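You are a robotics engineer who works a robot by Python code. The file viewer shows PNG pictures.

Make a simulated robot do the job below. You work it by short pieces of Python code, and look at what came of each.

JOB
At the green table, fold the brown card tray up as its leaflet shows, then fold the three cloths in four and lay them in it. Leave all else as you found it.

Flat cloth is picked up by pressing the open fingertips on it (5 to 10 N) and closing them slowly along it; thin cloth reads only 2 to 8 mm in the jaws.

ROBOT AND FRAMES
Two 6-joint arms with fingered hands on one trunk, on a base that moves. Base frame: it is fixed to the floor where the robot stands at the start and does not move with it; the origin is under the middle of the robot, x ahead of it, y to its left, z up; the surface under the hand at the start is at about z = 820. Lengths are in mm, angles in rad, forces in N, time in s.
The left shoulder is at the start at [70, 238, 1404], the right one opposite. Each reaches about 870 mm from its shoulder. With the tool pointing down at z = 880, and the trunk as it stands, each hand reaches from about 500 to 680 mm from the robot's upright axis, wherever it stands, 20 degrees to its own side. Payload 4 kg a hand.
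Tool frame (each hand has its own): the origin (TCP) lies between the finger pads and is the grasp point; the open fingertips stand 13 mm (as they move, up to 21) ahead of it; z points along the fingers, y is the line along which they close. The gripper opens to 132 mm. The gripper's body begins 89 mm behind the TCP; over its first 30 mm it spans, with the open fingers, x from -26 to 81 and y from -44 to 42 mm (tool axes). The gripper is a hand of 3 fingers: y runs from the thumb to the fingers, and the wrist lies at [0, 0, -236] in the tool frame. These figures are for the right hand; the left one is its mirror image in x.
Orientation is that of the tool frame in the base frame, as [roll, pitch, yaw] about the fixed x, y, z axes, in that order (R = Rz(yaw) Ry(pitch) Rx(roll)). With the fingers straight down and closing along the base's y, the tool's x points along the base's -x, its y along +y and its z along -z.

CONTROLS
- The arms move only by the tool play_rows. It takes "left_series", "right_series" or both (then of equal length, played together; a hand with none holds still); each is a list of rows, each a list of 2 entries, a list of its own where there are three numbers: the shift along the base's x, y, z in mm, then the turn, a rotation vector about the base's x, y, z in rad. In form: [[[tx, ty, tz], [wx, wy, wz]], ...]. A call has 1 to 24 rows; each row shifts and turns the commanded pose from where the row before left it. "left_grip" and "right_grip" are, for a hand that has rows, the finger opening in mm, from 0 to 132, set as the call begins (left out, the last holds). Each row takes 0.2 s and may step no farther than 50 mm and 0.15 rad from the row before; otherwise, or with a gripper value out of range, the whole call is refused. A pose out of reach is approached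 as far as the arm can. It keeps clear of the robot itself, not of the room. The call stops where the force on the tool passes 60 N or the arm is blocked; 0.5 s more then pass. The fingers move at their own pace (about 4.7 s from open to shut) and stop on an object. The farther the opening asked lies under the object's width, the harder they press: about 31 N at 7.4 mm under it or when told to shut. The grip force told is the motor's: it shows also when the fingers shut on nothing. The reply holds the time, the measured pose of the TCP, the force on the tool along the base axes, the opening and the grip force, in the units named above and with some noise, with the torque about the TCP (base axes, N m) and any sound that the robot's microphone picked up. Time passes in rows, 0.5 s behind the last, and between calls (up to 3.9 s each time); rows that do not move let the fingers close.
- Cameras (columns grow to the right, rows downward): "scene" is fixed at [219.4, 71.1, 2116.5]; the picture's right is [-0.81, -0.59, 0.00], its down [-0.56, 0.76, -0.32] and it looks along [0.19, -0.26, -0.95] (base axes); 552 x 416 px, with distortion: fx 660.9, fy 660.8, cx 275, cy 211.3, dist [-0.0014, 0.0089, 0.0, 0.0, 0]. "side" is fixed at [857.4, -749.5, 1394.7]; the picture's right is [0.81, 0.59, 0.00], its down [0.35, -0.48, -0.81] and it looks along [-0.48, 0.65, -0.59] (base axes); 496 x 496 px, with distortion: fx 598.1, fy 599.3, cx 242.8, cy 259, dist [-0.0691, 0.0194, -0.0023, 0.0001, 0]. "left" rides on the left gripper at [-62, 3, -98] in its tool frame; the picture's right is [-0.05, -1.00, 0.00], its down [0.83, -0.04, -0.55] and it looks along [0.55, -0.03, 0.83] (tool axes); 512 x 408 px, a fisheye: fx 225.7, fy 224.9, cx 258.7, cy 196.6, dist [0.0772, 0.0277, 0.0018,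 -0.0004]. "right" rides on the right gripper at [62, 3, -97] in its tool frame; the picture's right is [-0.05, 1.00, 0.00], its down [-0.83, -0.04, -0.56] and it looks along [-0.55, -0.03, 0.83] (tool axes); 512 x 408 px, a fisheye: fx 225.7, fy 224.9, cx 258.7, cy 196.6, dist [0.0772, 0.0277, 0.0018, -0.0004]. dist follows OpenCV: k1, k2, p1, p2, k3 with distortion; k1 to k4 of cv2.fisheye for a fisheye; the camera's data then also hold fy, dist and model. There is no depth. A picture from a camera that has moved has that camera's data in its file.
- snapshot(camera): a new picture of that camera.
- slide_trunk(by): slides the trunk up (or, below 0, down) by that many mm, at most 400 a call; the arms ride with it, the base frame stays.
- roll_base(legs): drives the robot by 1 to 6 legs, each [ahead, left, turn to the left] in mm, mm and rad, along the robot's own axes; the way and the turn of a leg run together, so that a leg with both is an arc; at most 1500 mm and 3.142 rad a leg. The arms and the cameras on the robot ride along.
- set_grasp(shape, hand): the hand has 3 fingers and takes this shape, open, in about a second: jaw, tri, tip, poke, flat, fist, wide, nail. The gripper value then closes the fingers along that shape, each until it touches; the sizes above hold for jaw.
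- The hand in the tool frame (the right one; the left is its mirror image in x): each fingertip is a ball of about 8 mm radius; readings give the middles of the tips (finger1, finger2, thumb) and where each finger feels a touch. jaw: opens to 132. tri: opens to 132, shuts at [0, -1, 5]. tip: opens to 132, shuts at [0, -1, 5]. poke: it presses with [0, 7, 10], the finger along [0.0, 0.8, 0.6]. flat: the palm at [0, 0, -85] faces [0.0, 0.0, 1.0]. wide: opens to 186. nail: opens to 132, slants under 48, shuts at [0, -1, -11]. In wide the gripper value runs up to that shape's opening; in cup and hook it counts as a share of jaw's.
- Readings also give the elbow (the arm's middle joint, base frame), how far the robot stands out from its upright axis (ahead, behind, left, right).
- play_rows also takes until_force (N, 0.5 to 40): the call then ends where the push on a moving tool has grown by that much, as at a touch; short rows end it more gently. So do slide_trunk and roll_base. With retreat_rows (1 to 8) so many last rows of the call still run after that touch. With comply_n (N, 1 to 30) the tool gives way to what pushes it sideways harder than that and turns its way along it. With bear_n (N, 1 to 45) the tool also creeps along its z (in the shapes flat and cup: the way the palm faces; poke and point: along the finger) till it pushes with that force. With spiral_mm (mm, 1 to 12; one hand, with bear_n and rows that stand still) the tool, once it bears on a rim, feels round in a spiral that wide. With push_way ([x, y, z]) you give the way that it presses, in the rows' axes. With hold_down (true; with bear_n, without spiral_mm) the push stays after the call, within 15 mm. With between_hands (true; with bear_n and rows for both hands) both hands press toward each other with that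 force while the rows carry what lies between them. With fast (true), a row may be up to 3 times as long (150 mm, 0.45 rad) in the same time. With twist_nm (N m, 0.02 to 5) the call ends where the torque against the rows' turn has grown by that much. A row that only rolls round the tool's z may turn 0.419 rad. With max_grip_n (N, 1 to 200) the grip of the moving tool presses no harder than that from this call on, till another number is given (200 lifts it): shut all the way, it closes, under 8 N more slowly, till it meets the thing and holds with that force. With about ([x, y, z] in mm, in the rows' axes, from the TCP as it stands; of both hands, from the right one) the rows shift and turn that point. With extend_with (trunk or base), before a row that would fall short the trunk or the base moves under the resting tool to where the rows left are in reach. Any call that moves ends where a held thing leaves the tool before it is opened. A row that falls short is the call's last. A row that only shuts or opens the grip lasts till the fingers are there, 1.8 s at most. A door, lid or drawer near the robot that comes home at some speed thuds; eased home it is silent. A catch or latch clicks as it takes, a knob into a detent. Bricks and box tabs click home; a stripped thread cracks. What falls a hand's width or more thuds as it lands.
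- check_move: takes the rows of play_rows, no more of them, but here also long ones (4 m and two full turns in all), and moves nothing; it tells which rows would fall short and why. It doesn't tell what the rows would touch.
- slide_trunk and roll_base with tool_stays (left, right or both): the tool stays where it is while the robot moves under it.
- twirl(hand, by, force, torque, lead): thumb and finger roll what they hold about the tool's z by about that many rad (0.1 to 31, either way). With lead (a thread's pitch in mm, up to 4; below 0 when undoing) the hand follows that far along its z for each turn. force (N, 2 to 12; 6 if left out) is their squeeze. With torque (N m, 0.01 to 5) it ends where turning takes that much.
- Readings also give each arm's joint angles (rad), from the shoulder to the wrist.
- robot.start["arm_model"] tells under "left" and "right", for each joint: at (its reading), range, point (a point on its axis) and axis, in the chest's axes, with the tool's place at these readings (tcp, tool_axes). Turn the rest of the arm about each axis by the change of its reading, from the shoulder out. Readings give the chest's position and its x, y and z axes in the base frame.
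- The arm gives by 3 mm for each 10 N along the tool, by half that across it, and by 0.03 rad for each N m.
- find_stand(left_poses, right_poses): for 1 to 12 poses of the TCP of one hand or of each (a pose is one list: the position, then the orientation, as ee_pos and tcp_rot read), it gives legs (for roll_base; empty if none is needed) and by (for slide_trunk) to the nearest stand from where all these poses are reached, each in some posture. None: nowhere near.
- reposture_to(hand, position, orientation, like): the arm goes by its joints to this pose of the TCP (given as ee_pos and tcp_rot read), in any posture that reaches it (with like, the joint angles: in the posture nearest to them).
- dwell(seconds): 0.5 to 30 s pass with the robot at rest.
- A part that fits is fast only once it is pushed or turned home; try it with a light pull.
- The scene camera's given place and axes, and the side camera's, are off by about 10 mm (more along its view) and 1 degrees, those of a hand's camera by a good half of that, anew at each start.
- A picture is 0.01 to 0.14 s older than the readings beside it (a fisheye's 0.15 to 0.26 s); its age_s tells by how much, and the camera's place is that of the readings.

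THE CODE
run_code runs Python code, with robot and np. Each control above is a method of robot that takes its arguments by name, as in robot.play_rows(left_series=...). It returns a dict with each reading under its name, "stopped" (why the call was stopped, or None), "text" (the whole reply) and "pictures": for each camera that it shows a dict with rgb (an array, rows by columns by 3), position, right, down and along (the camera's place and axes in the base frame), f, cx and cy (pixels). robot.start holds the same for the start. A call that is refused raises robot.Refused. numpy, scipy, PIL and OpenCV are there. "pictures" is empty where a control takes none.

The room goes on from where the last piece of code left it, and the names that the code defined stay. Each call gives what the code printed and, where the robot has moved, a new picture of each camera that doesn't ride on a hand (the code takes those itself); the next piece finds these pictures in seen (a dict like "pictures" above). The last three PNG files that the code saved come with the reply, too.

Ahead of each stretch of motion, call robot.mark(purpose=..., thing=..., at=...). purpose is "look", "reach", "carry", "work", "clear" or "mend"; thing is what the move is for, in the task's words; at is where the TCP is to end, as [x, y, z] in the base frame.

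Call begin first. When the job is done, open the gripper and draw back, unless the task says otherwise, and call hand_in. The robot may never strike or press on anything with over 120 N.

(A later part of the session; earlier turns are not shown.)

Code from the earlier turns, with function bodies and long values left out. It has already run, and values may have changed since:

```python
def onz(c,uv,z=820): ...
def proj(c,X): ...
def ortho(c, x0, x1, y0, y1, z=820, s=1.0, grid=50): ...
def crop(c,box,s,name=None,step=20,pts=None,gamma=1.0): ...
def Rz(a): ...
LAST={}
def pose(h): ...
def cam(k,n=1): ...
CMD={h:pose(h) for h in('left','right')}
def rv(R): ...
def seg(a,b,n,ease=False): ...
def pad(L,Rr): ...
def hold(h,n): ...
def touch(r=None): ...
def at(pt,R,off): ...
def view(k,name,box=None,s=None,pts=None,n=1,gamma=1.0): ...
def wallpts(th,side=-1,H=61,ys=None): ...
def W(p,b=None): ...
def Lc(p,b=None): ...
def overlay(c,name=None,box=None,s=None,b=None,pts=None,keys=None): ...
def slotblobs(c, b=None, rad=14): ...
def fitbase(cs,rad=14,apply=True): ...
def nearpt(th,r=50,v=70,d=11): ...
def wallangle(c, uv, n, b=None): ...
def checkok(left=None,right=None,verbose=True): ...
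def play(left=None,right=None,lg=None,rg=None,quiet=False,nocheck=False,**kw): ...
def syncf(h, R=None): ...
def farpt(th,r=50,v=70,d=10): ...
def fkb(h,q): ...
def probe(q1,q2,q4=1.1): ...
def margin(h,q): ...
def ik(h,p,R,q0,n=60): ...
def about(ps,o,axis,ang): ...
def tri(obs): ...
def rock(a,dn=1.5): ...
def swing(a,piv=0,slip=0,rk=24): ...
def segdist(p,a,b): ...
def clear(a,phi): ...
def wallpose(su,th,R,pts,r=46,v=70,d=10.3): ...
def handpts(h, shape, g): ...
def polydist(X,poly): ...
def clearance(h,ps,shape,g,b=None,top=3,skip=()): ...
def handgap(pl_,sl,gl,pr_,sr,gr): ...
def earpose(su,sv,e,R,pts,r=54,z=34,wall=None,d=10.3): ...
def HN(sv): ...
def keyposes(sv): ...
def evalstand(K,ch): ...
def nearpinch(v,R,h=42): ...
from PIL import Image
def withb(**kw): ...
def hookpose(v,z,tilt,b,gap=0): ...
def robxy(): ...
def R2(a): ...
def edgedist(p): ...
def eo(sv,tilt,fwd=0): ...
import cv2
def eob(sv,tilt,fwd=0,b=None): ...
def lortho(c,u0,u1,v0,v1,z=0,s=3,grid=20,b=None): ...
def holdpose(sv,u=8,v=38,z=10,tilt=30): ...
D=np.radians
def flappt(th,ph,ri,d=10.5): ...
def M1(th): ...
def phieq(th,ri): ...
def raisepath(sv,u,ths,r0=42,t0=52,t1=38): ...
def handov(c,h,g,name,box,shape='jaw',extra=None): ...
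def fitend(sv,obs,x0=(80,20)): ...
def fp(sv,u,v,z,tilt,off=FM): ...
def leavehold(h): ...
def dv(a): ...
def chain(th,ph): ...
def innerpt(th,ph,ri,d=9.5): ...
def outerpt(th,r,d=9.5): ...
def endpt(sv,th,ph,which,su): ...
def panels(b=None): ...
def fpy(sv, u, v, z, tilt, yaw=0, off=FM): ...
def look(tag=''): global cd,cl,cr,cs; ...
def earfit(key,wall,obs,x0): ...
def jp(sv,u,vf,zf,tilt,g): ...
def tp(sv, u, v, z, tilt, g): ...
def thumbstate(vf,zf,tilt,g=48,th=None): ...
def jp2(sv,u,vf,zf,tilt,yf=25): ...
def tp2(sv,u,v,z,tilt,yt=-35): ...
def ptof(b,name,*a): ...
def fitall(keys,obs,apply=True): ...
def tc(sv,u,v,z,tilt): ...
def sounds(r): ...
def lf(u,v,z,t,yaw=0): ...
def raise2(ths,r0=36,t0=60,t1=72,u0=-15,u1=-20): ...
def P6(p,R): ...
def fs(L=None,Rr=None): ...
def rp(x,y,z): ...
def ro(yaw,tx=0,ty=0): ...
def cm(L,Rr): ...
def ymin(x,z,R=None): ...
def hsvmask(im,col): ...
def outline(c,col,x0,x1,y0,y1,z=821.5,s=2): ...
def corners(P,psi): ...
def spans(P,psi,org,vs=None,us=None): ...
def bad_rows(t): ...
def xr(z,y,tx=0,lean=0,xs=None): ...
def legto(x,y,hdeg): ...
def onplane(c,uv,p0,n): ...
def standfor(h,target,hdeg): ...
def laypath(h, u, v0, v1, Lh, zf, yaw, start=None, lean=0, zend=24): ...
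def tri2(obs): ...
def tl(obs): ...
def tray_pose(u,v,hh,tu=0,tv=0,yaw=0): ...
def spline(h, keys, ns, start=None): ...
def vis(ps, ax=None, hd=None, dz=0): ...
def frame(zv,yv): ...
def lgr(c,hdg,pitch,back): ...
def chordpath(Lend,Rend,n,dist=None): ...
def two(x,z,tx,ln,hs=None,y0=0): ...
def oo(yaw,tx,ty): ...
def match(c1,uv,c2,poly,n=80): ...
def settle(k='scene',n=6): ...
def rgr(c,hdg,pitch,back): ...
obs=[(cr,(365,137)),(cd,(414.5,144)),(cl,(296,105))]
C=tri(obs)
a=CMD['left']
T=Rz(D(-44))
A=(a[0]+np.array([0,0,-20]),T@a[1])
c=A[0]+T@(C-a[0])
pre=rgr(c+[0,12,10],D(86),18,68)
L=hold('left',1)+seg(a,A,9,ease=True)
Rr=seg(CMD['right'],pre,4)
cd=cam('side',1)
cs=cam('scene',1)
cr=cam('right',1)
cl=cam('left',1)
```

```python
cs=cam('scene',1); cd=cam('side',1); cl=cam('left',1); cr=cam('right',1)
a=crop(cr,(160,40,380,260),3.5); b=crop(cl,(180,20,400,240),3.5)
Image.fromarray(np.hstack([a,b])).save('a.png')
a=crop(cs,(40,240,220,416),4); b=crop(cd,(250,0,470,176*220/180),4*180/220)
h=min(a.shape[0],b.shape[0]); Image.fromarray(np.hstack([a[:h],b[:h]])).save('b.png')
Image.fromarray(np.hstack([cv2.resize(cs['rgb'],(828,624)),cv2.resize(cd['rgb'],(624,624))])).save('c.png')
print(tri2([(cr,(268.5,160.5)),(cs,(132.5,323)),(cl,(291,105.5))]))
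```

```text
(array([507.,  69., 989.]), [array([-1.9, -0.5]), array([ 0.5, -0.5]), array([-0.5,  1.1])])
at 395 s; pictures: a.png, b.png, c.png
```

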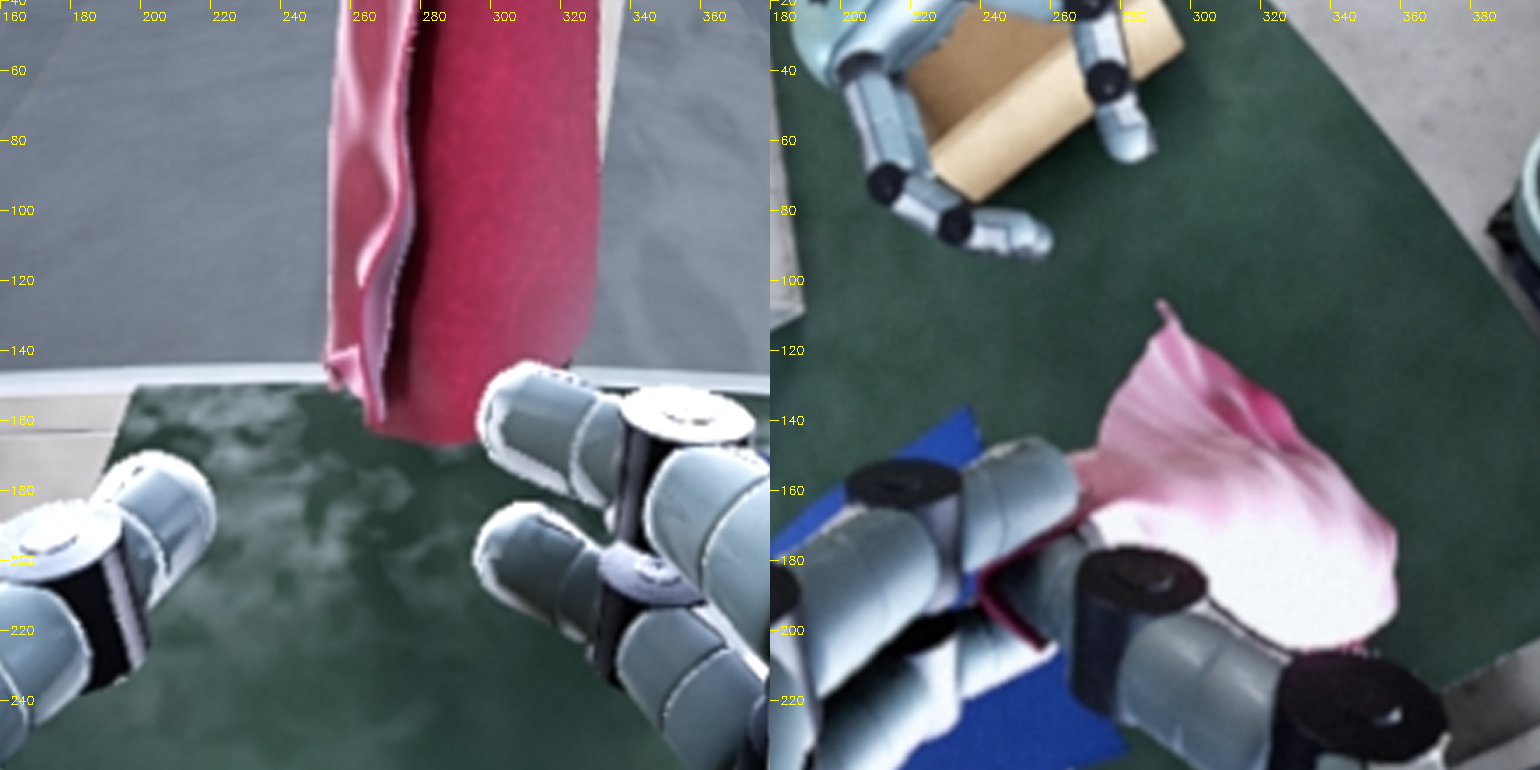

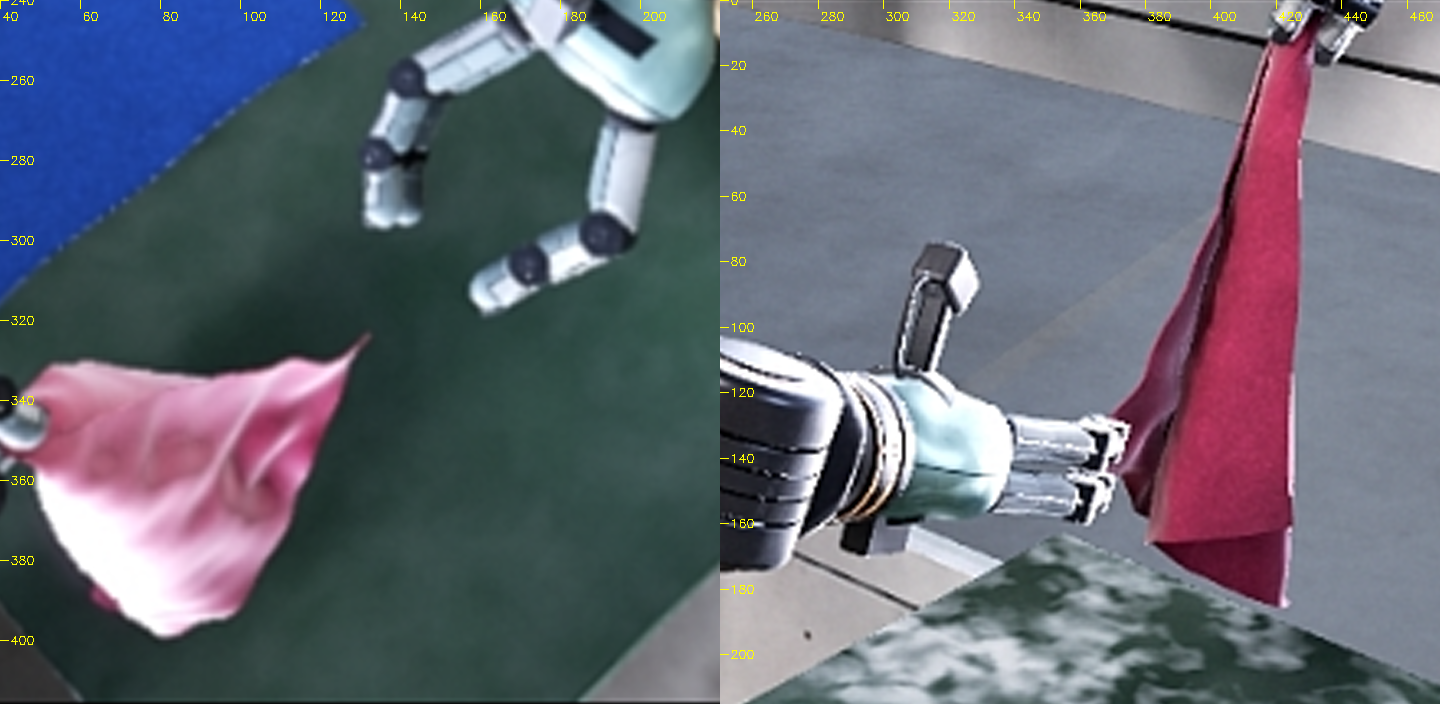

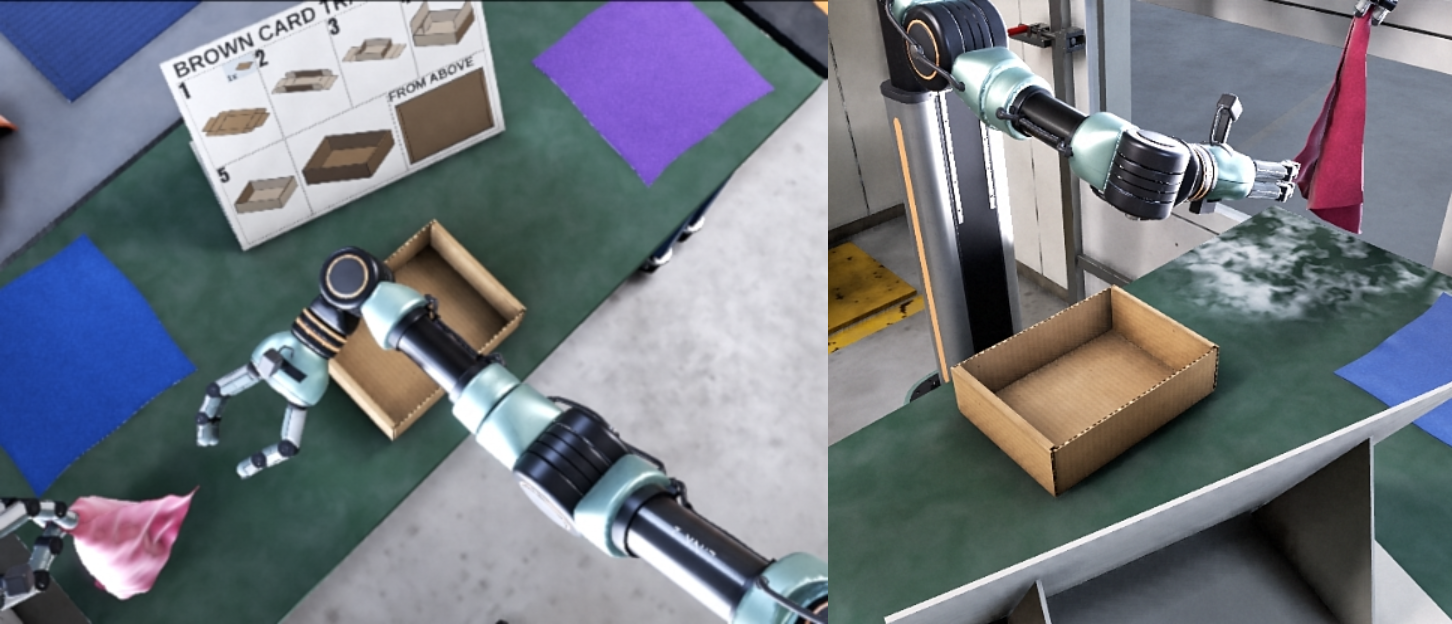

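```python
C=tri([(cr,(268.5,160.5)),(cs,(132.5,323)),(cl,(291,105.5))])
e1=pose('left')[0]-C; e1/=np.linalg.norm(e1); e2=np.array([-0.1,0.9,-0.42]); e2/=np.linalg.norm(e2)
G=C+16*e1+13*e2; print(C,G)
pts=np.array([C,G,C+30*e1,C+30*e2,C+60*e1,C+60*e2])
a=crop(cr,(230,90,310,180),8,pts=proj(cr,pts),step=10); b=crop(cl,(255,85,335,175),8,pts=proj(cl,pts),step=10)
Image.fromarray(np.hstack([a,b])).save('a.png')
a=crop(cs,(85,305,155,375),9,pts=proj(cs,pts),step=10); b=crop(cd,(350,110,420,180),9,pts=proj(cd,pts),step=10)
Image.fromarray(np.hstack([a,b])).save('b.png')
```

```text
[507.386  68.812 988.907] [508.602  88.309 997.191]
at 395 s; pictures: a.png, b.png
```

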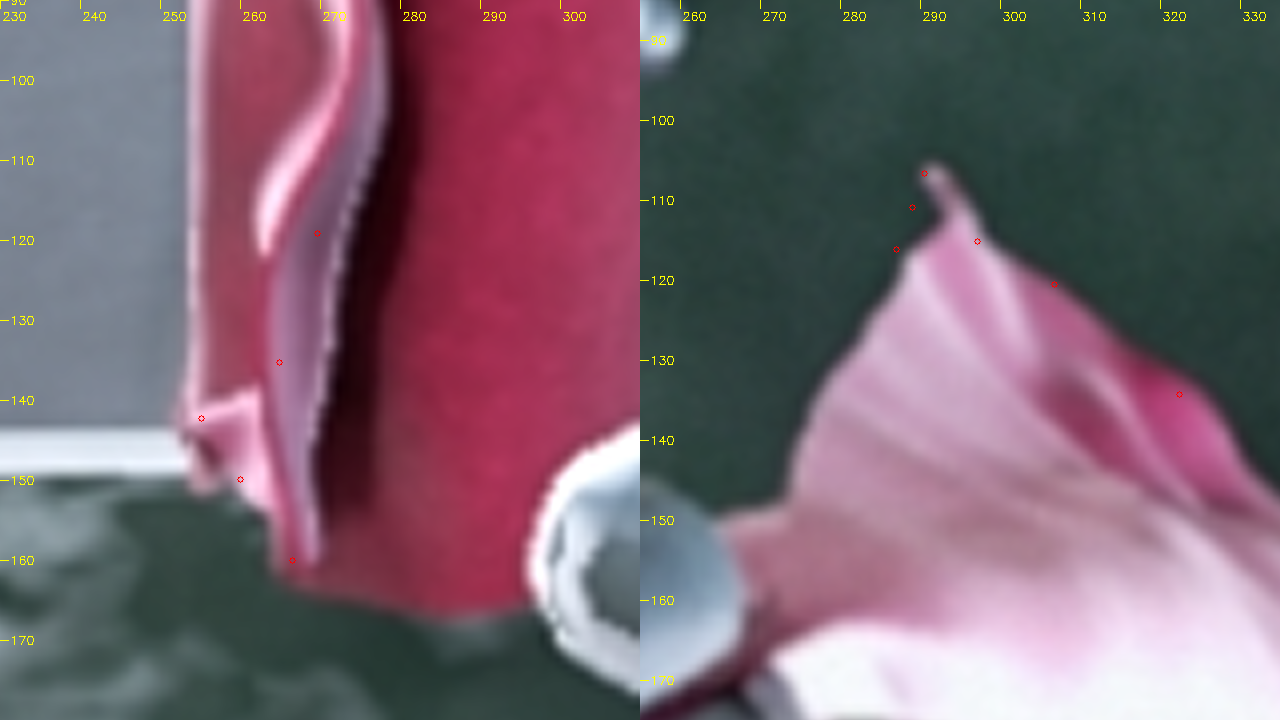

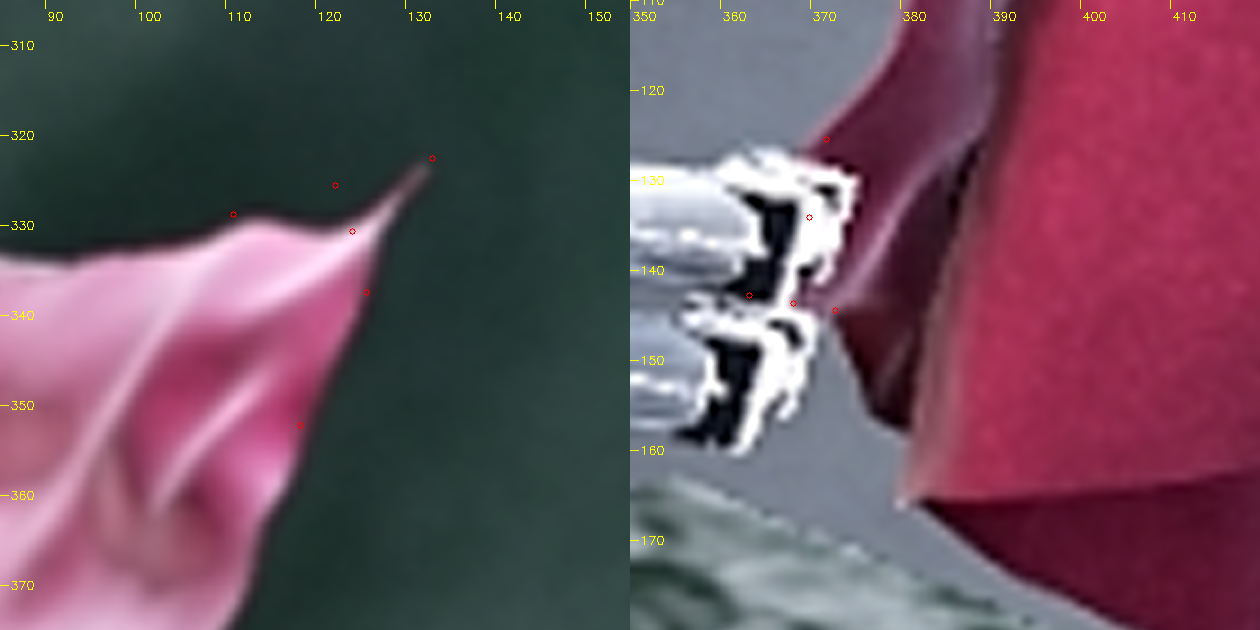

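```python
Rr_=CMD['right'][1]; T=G-4.5*Rr_[:,2]+np.array([0.5,0,0])
robot.mark(purpose='reach',thing='pink cloth',at=[float(v) for v in T])
rows=seg(CMD['right'],(T,Rr_),4,ease=False)
rows=seg(CMD['right'],(T,Rr_),3)+[(T,Rr_)]*6
r=play(right=rows,rg=0,max_grip_n=15)
cs=cam('scene',1); cd=cam('side',1); cl=cam('left',1); cr=cam('right',1)
a=crop(cr,(160,60,380,280),3.5); b=crop(cl,(180,20,400,240),3.5)
Image.fromarray(np.hstack([a,b])).save('a.png')
a=crop(cs,(60,280,180,400),6); b=crop(cd,(330,80,450,200),6)
Image.fromarray(np.hstack([a,b])).save('b.png')
print(np.linalg.norm(pose('left')[0]-pose('right')[0]))
```

```text
t 398.3 stopped: None
  right [508.6  84.1 998.1] [-3.133 -1.253  1.492] F [-0.7  0.3 -0.1] T [ 0.03 -0.04 -0.12] gap 0.0 14.5
  > right joints allow a turn about the tool's z of: [3.142, -2.793]
207.04402913390183
at 399 s; pictures: scene, side, a.png, b.png
```

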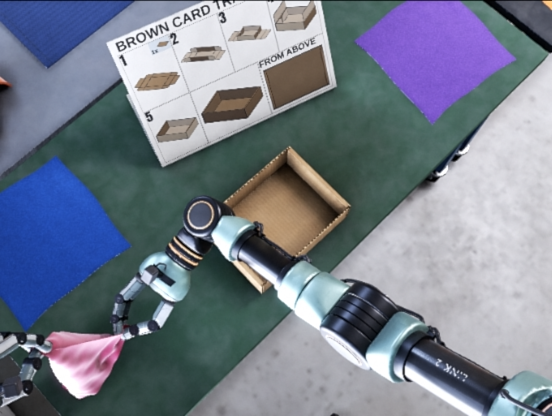

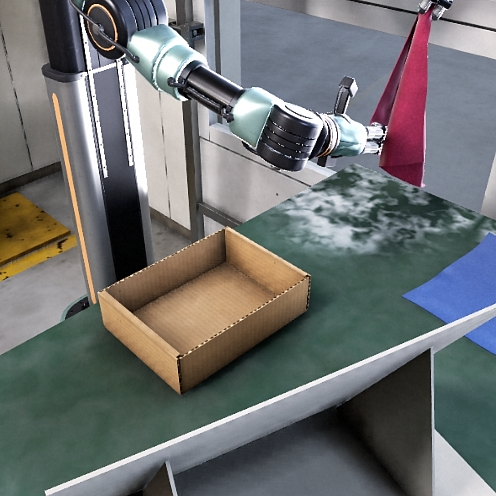

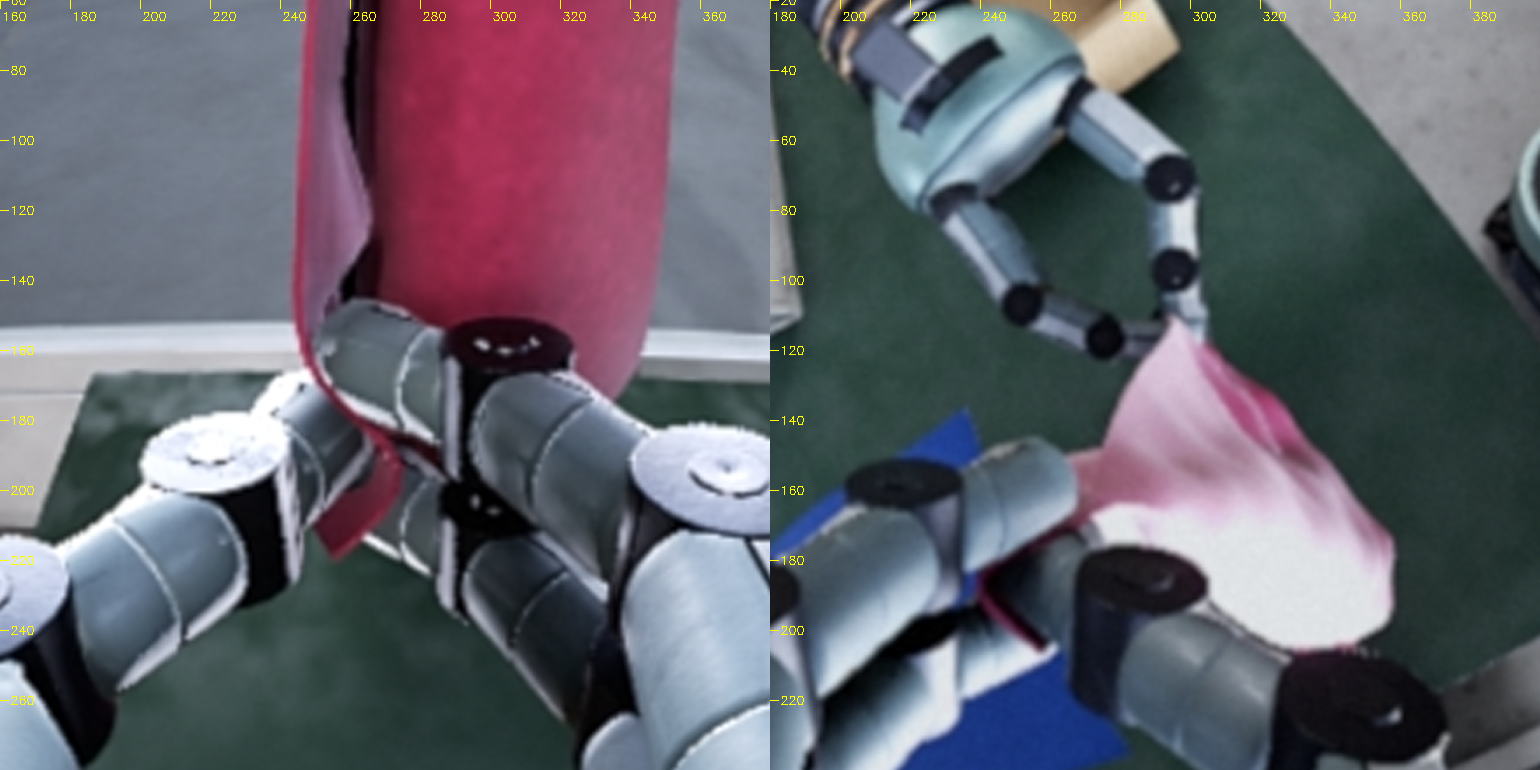

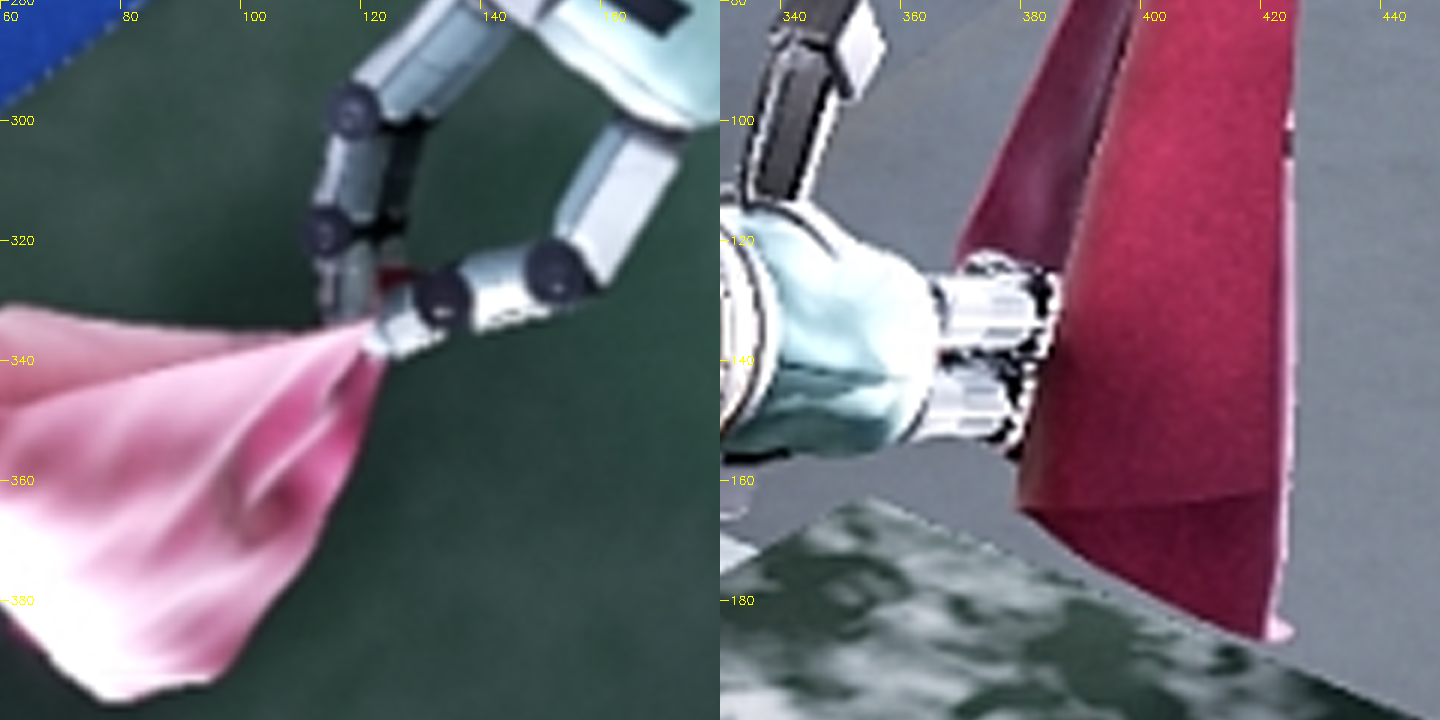

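```python
def two2(x,z,tx,ln,hs,y0=0):
    return (rp(x,y0+hs,z),ro(-90,tx,-ln)),(rp(x,y0-hs,z),ro(-90,tx,ln))
hs=102.5
for (x,z,tx,ln) in [(700,1135,22,20),(700,1135,28,20),(690,1135,25,20)]:
    Le,Re=two2(x,z,tx,ln,hs)
    L,Rr=chordpath(Le,Re,12)
    keys=[(705,1062,20,20),(640,1020,14,21),(585,990,8,23),(545,968,5,24)]
    L2=L+[two2(*k,hs)[0] for k in keys]; R2_=Rr+[two2(*k,hs)[1] for k in keys]
    print((x,z,tx,ln),bad_rows(cm(L2,R2_)))
    print(min(handgap(a,'jaw',0,b,'jaw',0) for a,b in zip(L2,R2_)))
print(np.degrees(np.linalg.norm(rv(Le[1]@CMD['left'][1].T))),np.degrees(np.linalg.norm(rv(Re[1]@CMD['right'][1].T))))
```

```text
(700, 1135, 22, 20) {'left': ([], ''), 'right': ([], '')}
(108.4, 'cam', 'cam')
(700, 1135, 28, 20) {'left': ([], ''), 'right': ([], '')}
(105.2, 'cam', 'cam')
(690, 1135, 25, 20) {'left': ([], ''), 'right': ([], '')}
(106.9, 'cam', 'cam')
45.47287849730803 58.121119567988714
at 400 s; pictures: scene, side
```

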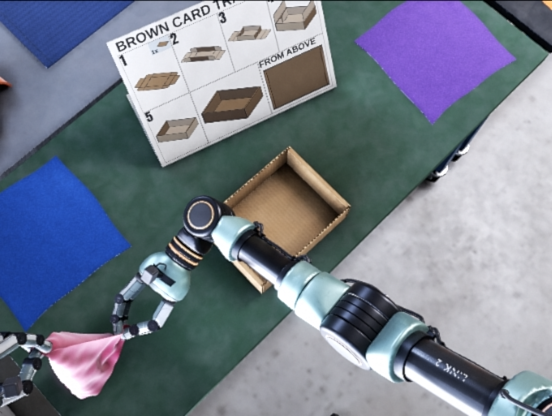

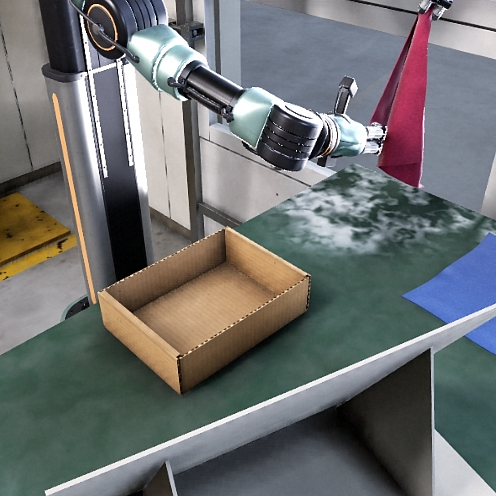

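```python
Le,Re=two2(700,1135,22,20,hs)
L,Rr=chordpath(Le,Re,12)
robot.mark(purpose='work',thing='pink cloth',at=[float(v) for v in Re[0]])
r=play(L,Rr)
def look1():
    global cs,cd,cl,cr
    cs=cam('scene',1); cd=cam('side',1); cl=cam('left',1); cr=cam('right',1)
look1()
Image.fromarray(np.hstack([cv2.resize(cl['rgb'],None,fx=1.5,fy=1.5),cv2.resize(cr['rgb'],None,fx=1.5,fy=1.5)])).save('a.png')
a=crop(cs,(0,220,200,416),3.6); b=crop(cd,(296,20,496,216),3.6)
Image.fromarray(np.hstack([a,b])).save('b.png')
```

```text
t 403.0 stopped: None
  left [ 591.9  169.2 1134.5] [2.759 0.326 1.412] F [ 0.  -0.3  0.1] T [ 0.02  0.02 -0.02] gap 0.0 14.9
  right [ 571.6  -34.6 1136.5] [ 2.754 -0.325  1.539] F [-0.8  0.1 -0.3] T [ 0.01 -0.14 -0.04] gap 0.0 15.3
  > left joints allow a turn about the tool's z of: [3.142, -2.793]
  > right joints allow a turn about the tool's z of: [2.793, -3.142]
at 404 s; pictures: scene, side, a.png, b.png
```

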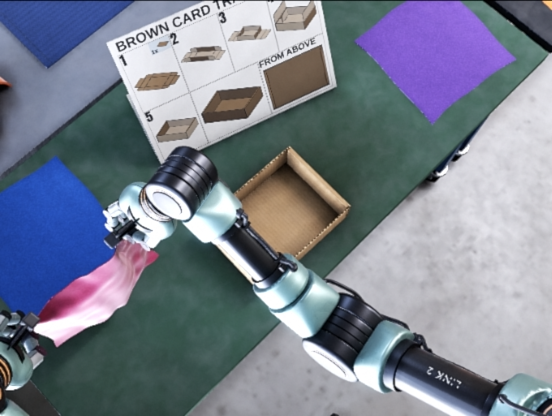

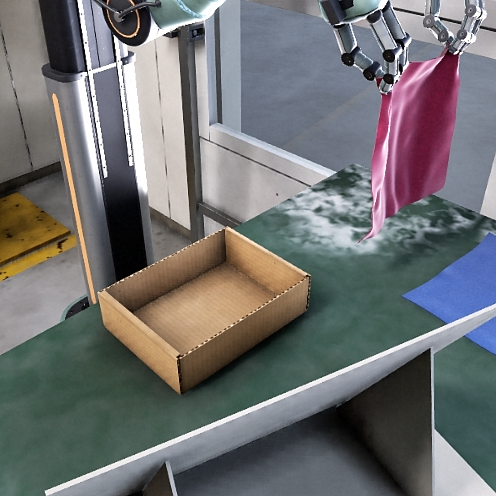

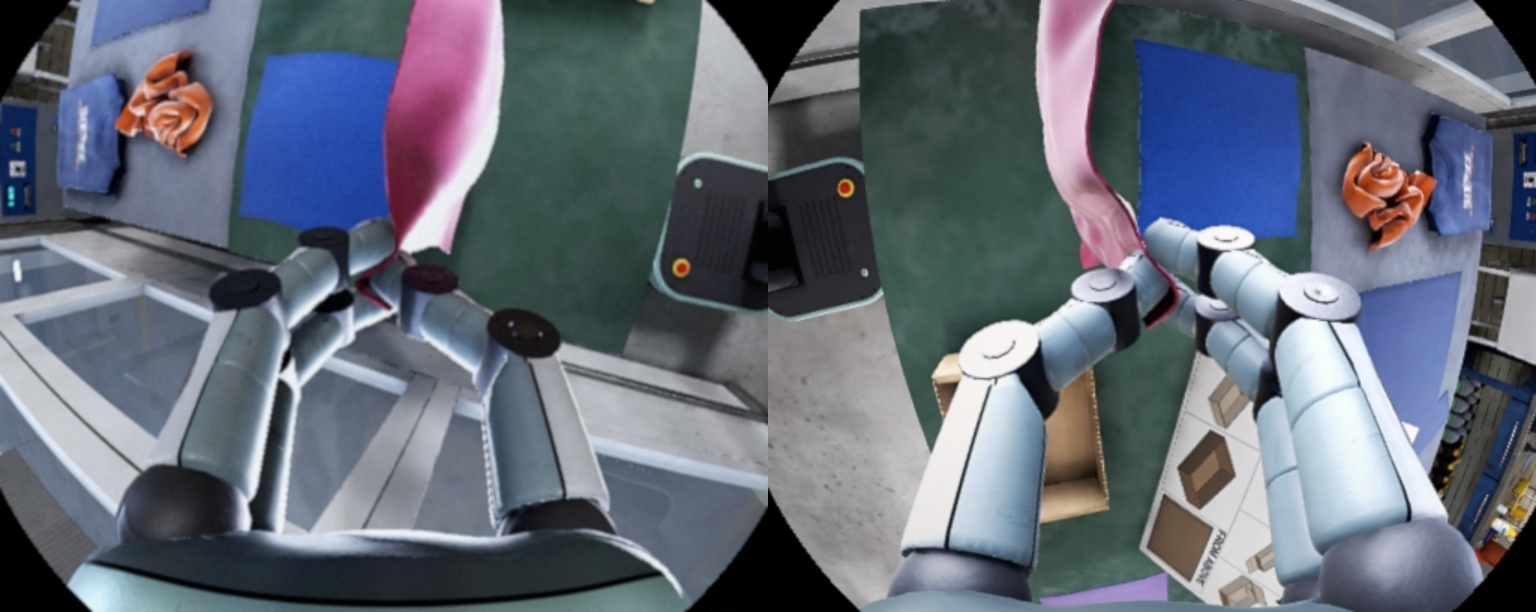

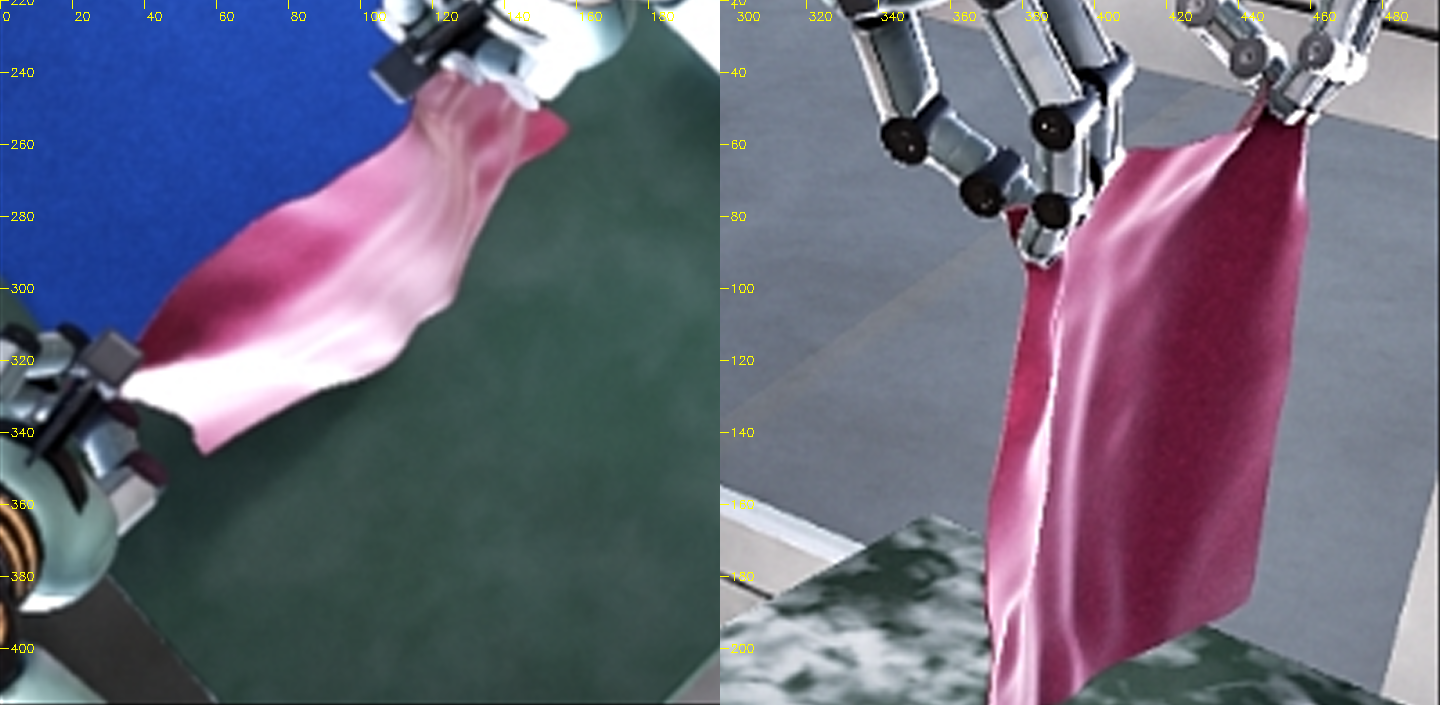

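```python
look1()
def tor(p):
    xy,hd=robxy(); p=np.asarray(p,float); return np.r_[R2(-hd)@(p[:2]-xy),p[2]].round(1)
a=crop(cs,(30,220,190,380),4.5,step=10); b=crop(cd,(340,110,500,270),4.5,step=10)
Image.fromarray(np.hstack([a,b])).save('b.png')
a=crop(cl,(180,0,400,220),3.4); b=crop(cr,(130,0,350,220),3.4)
Image.fromarray(np.hstack([a,b])).save('a.png')
for o in ([(cs,(158,255)),(cd,(361,242))],[(cs,(57,346)),(cd,(443,187))]):
    X,e=tri2(o); print(X,e,tor(X))
```

```text
[577. -58. 895.] [array([-0.9, -0.1]), array([-1.3,  0.1])] [ 706.8 -125.8  895. ]
[617. 183. 892.] [array([0.1, 0. ]), array([ 0., -0.])] [723.5 117.9 892. ]
at 405 s; pictures: b.png, a.png
```

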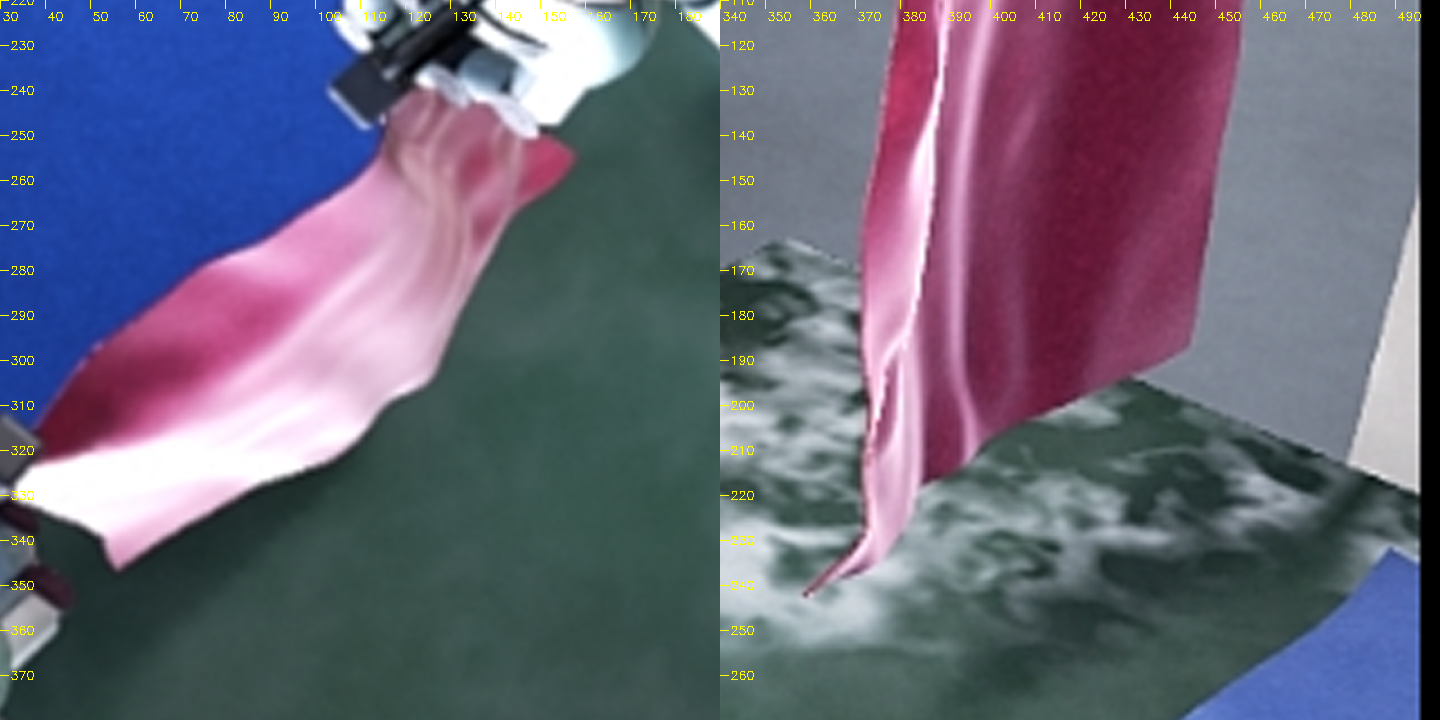

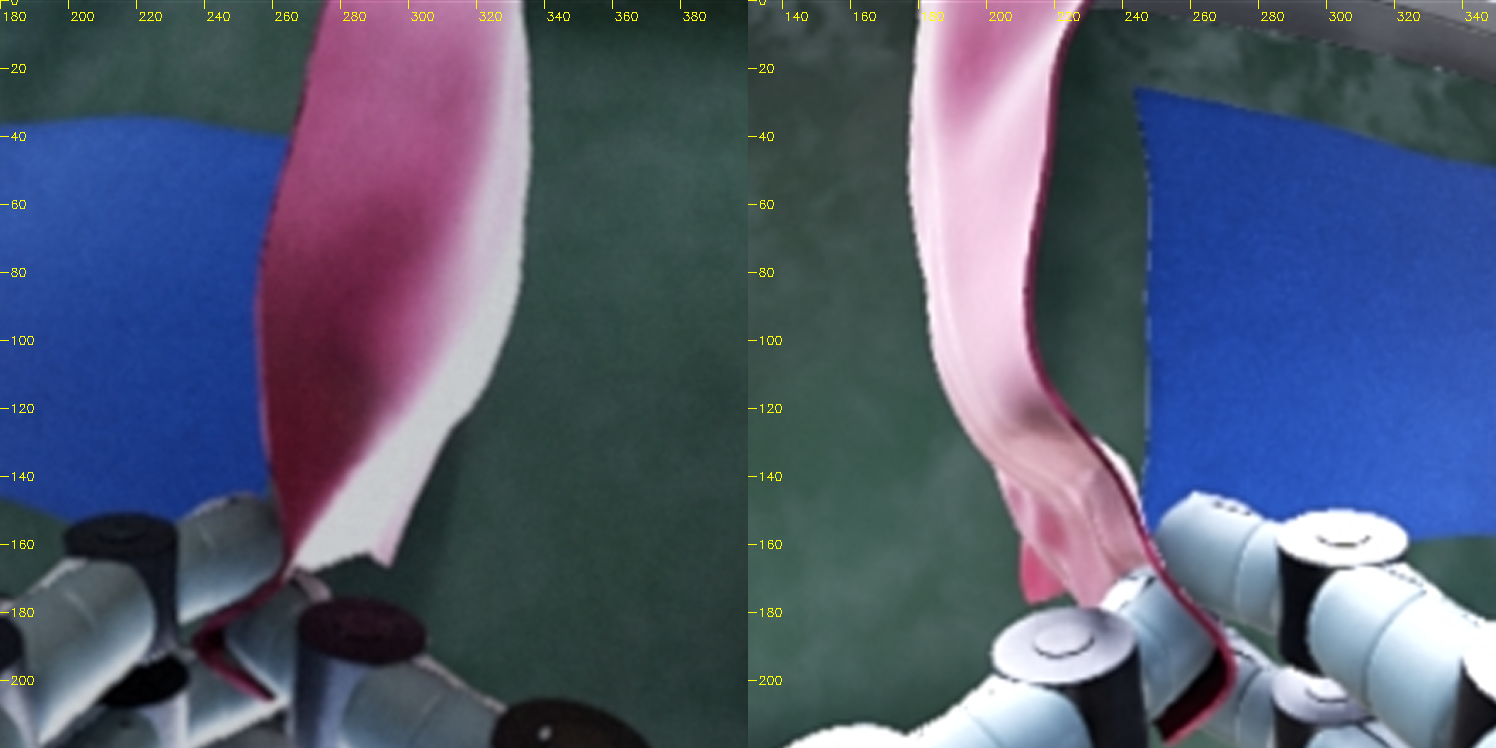

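```python
hs=103.5
keys=[(716,1090,20,20),(708,1063,19,20),(680,1050,17,20),(635,1026,13,21),(585,997,8,23),(545,970,5,24)]
ns=[2,2,2,3,3,3]
L=spline('left',[two2(*k,hs)[0] for k in keys],ns); Rr=spline('right',[two2(*k,hs)[1] for k in keys],ns)
print(checkok(L,Rr))
robot.mark(purpose='work',thing='pink cloth',at=[float(v) for v in Rr[-1][0]])
r=play(L,Rr)
look1()
Image.fromarray(np.hstack([cv2.resize(cl['rgb'],None,fx=1.5,fy=1.5),cv2.resize(cr['rgb'],None,fx=1.5,fy=1.5)])).save('a.png')
a=crop(cs,(30,220,230,416),3.6); b=crop(cd,(280,110,480,306),3.6)
Image.fromarray(np.hstack([a,b])).save('b.png')
```

```text
True
t 408.6 stopped: None
  left [437.1 185.7 970.5] [3.056 0.414 1.457] F [ 0.1 -0.5  0.1] T [ 0.07  0.01 -0.03] gap 0.0 15.0
  right [418.3 -20.4 969.5] [ 3.056 -0.42   1.492] F [-0.5 -0.2  0. ] T [ 0.02 -0.08 -0.03] gap 0.0 15.4
  > left joints allow a turn about the tool's z of: [3.142, -2.793]
  > right joints allow a turn about the tool's z of: [2.793, -3.142]
at 409 s; pictures: scene, side, a.png, b.png
```

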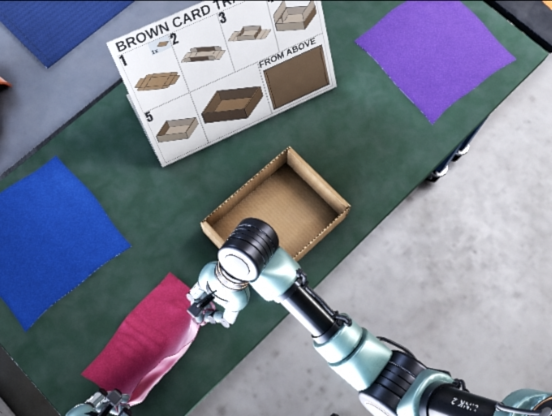

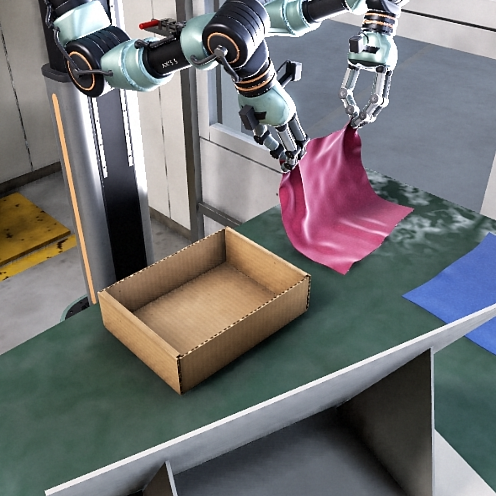

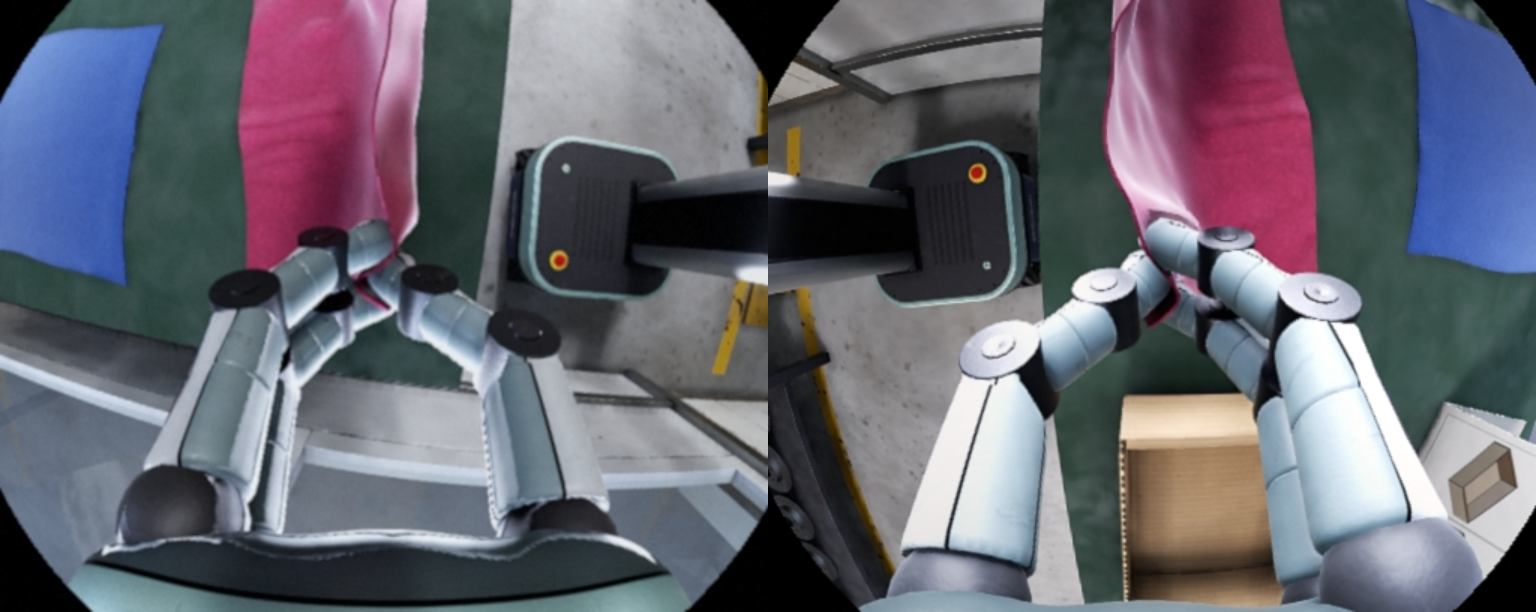

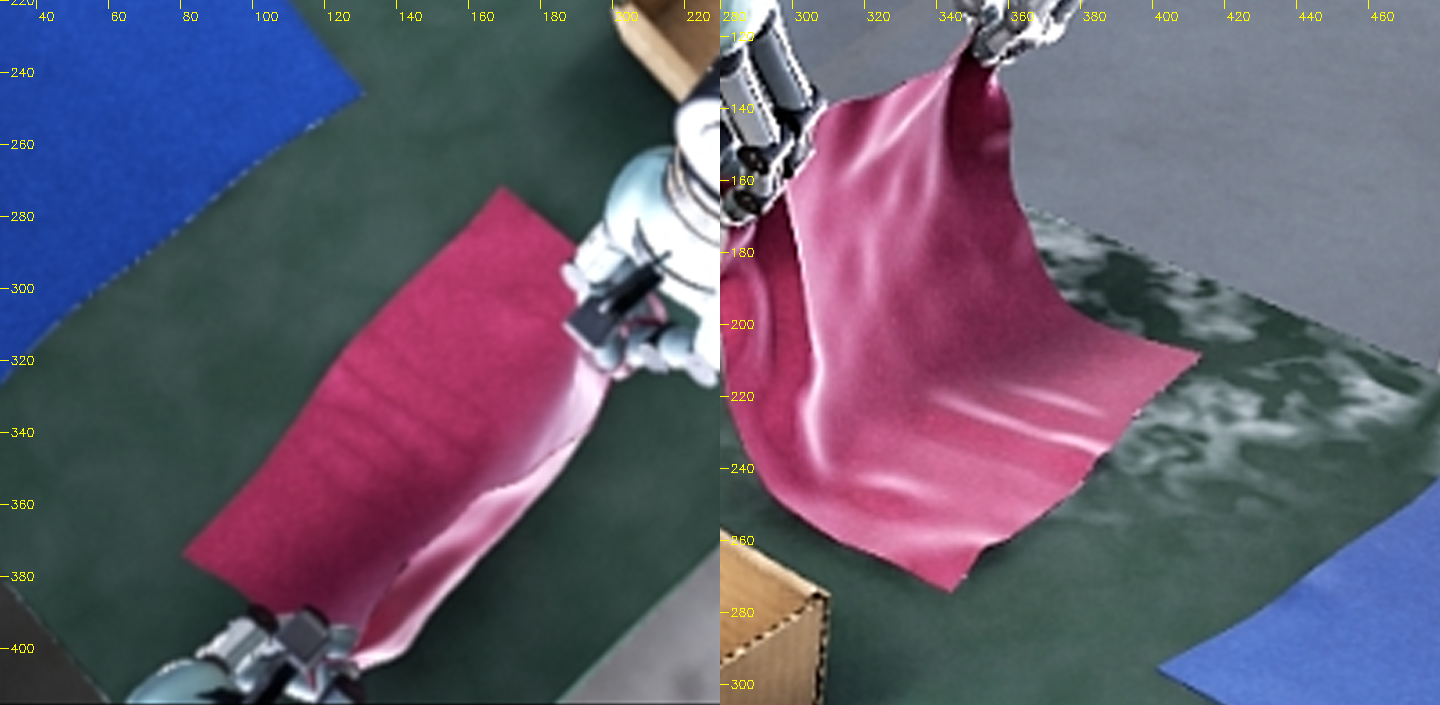

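```python
cR=onz(cs,[(169.5,271.5)],822)[0]; cL=onz(cs,[(80.5,373.5)],822)[0]
print(tor(cR),tor(cL), tor(onz(cd,[(344,274)],822)[0]), tor(onz(cd,[(414,208)],822)[0]), np.linalg.norm(cR-cL))
print(tor(onz(cs,[(121,322)],822)[0]))
print(tor(pose('left')[0]),tor(pose('right')[0]))
im=np.hstack([ortho(cs,380,720,-120,260,822,2),ortho(cr,380,720,-120,260,822,2)])
Image.fromarray(im).save('a.png')
print(LAST['chest position'])
```

```text
[ 686.  -123.7  822. ] [673.2 132.2 822. ] [ 685.3 -123.2  822. ] [671.4 132.3 822. ] 256.23485971055874
[686.   11.9 822. ]
[544.2 103.3 970.5] [ 545.2 -103.6  969.5]
[-112.9, 134.8, 1365.7]
at 409 s; pictures: a.png
```

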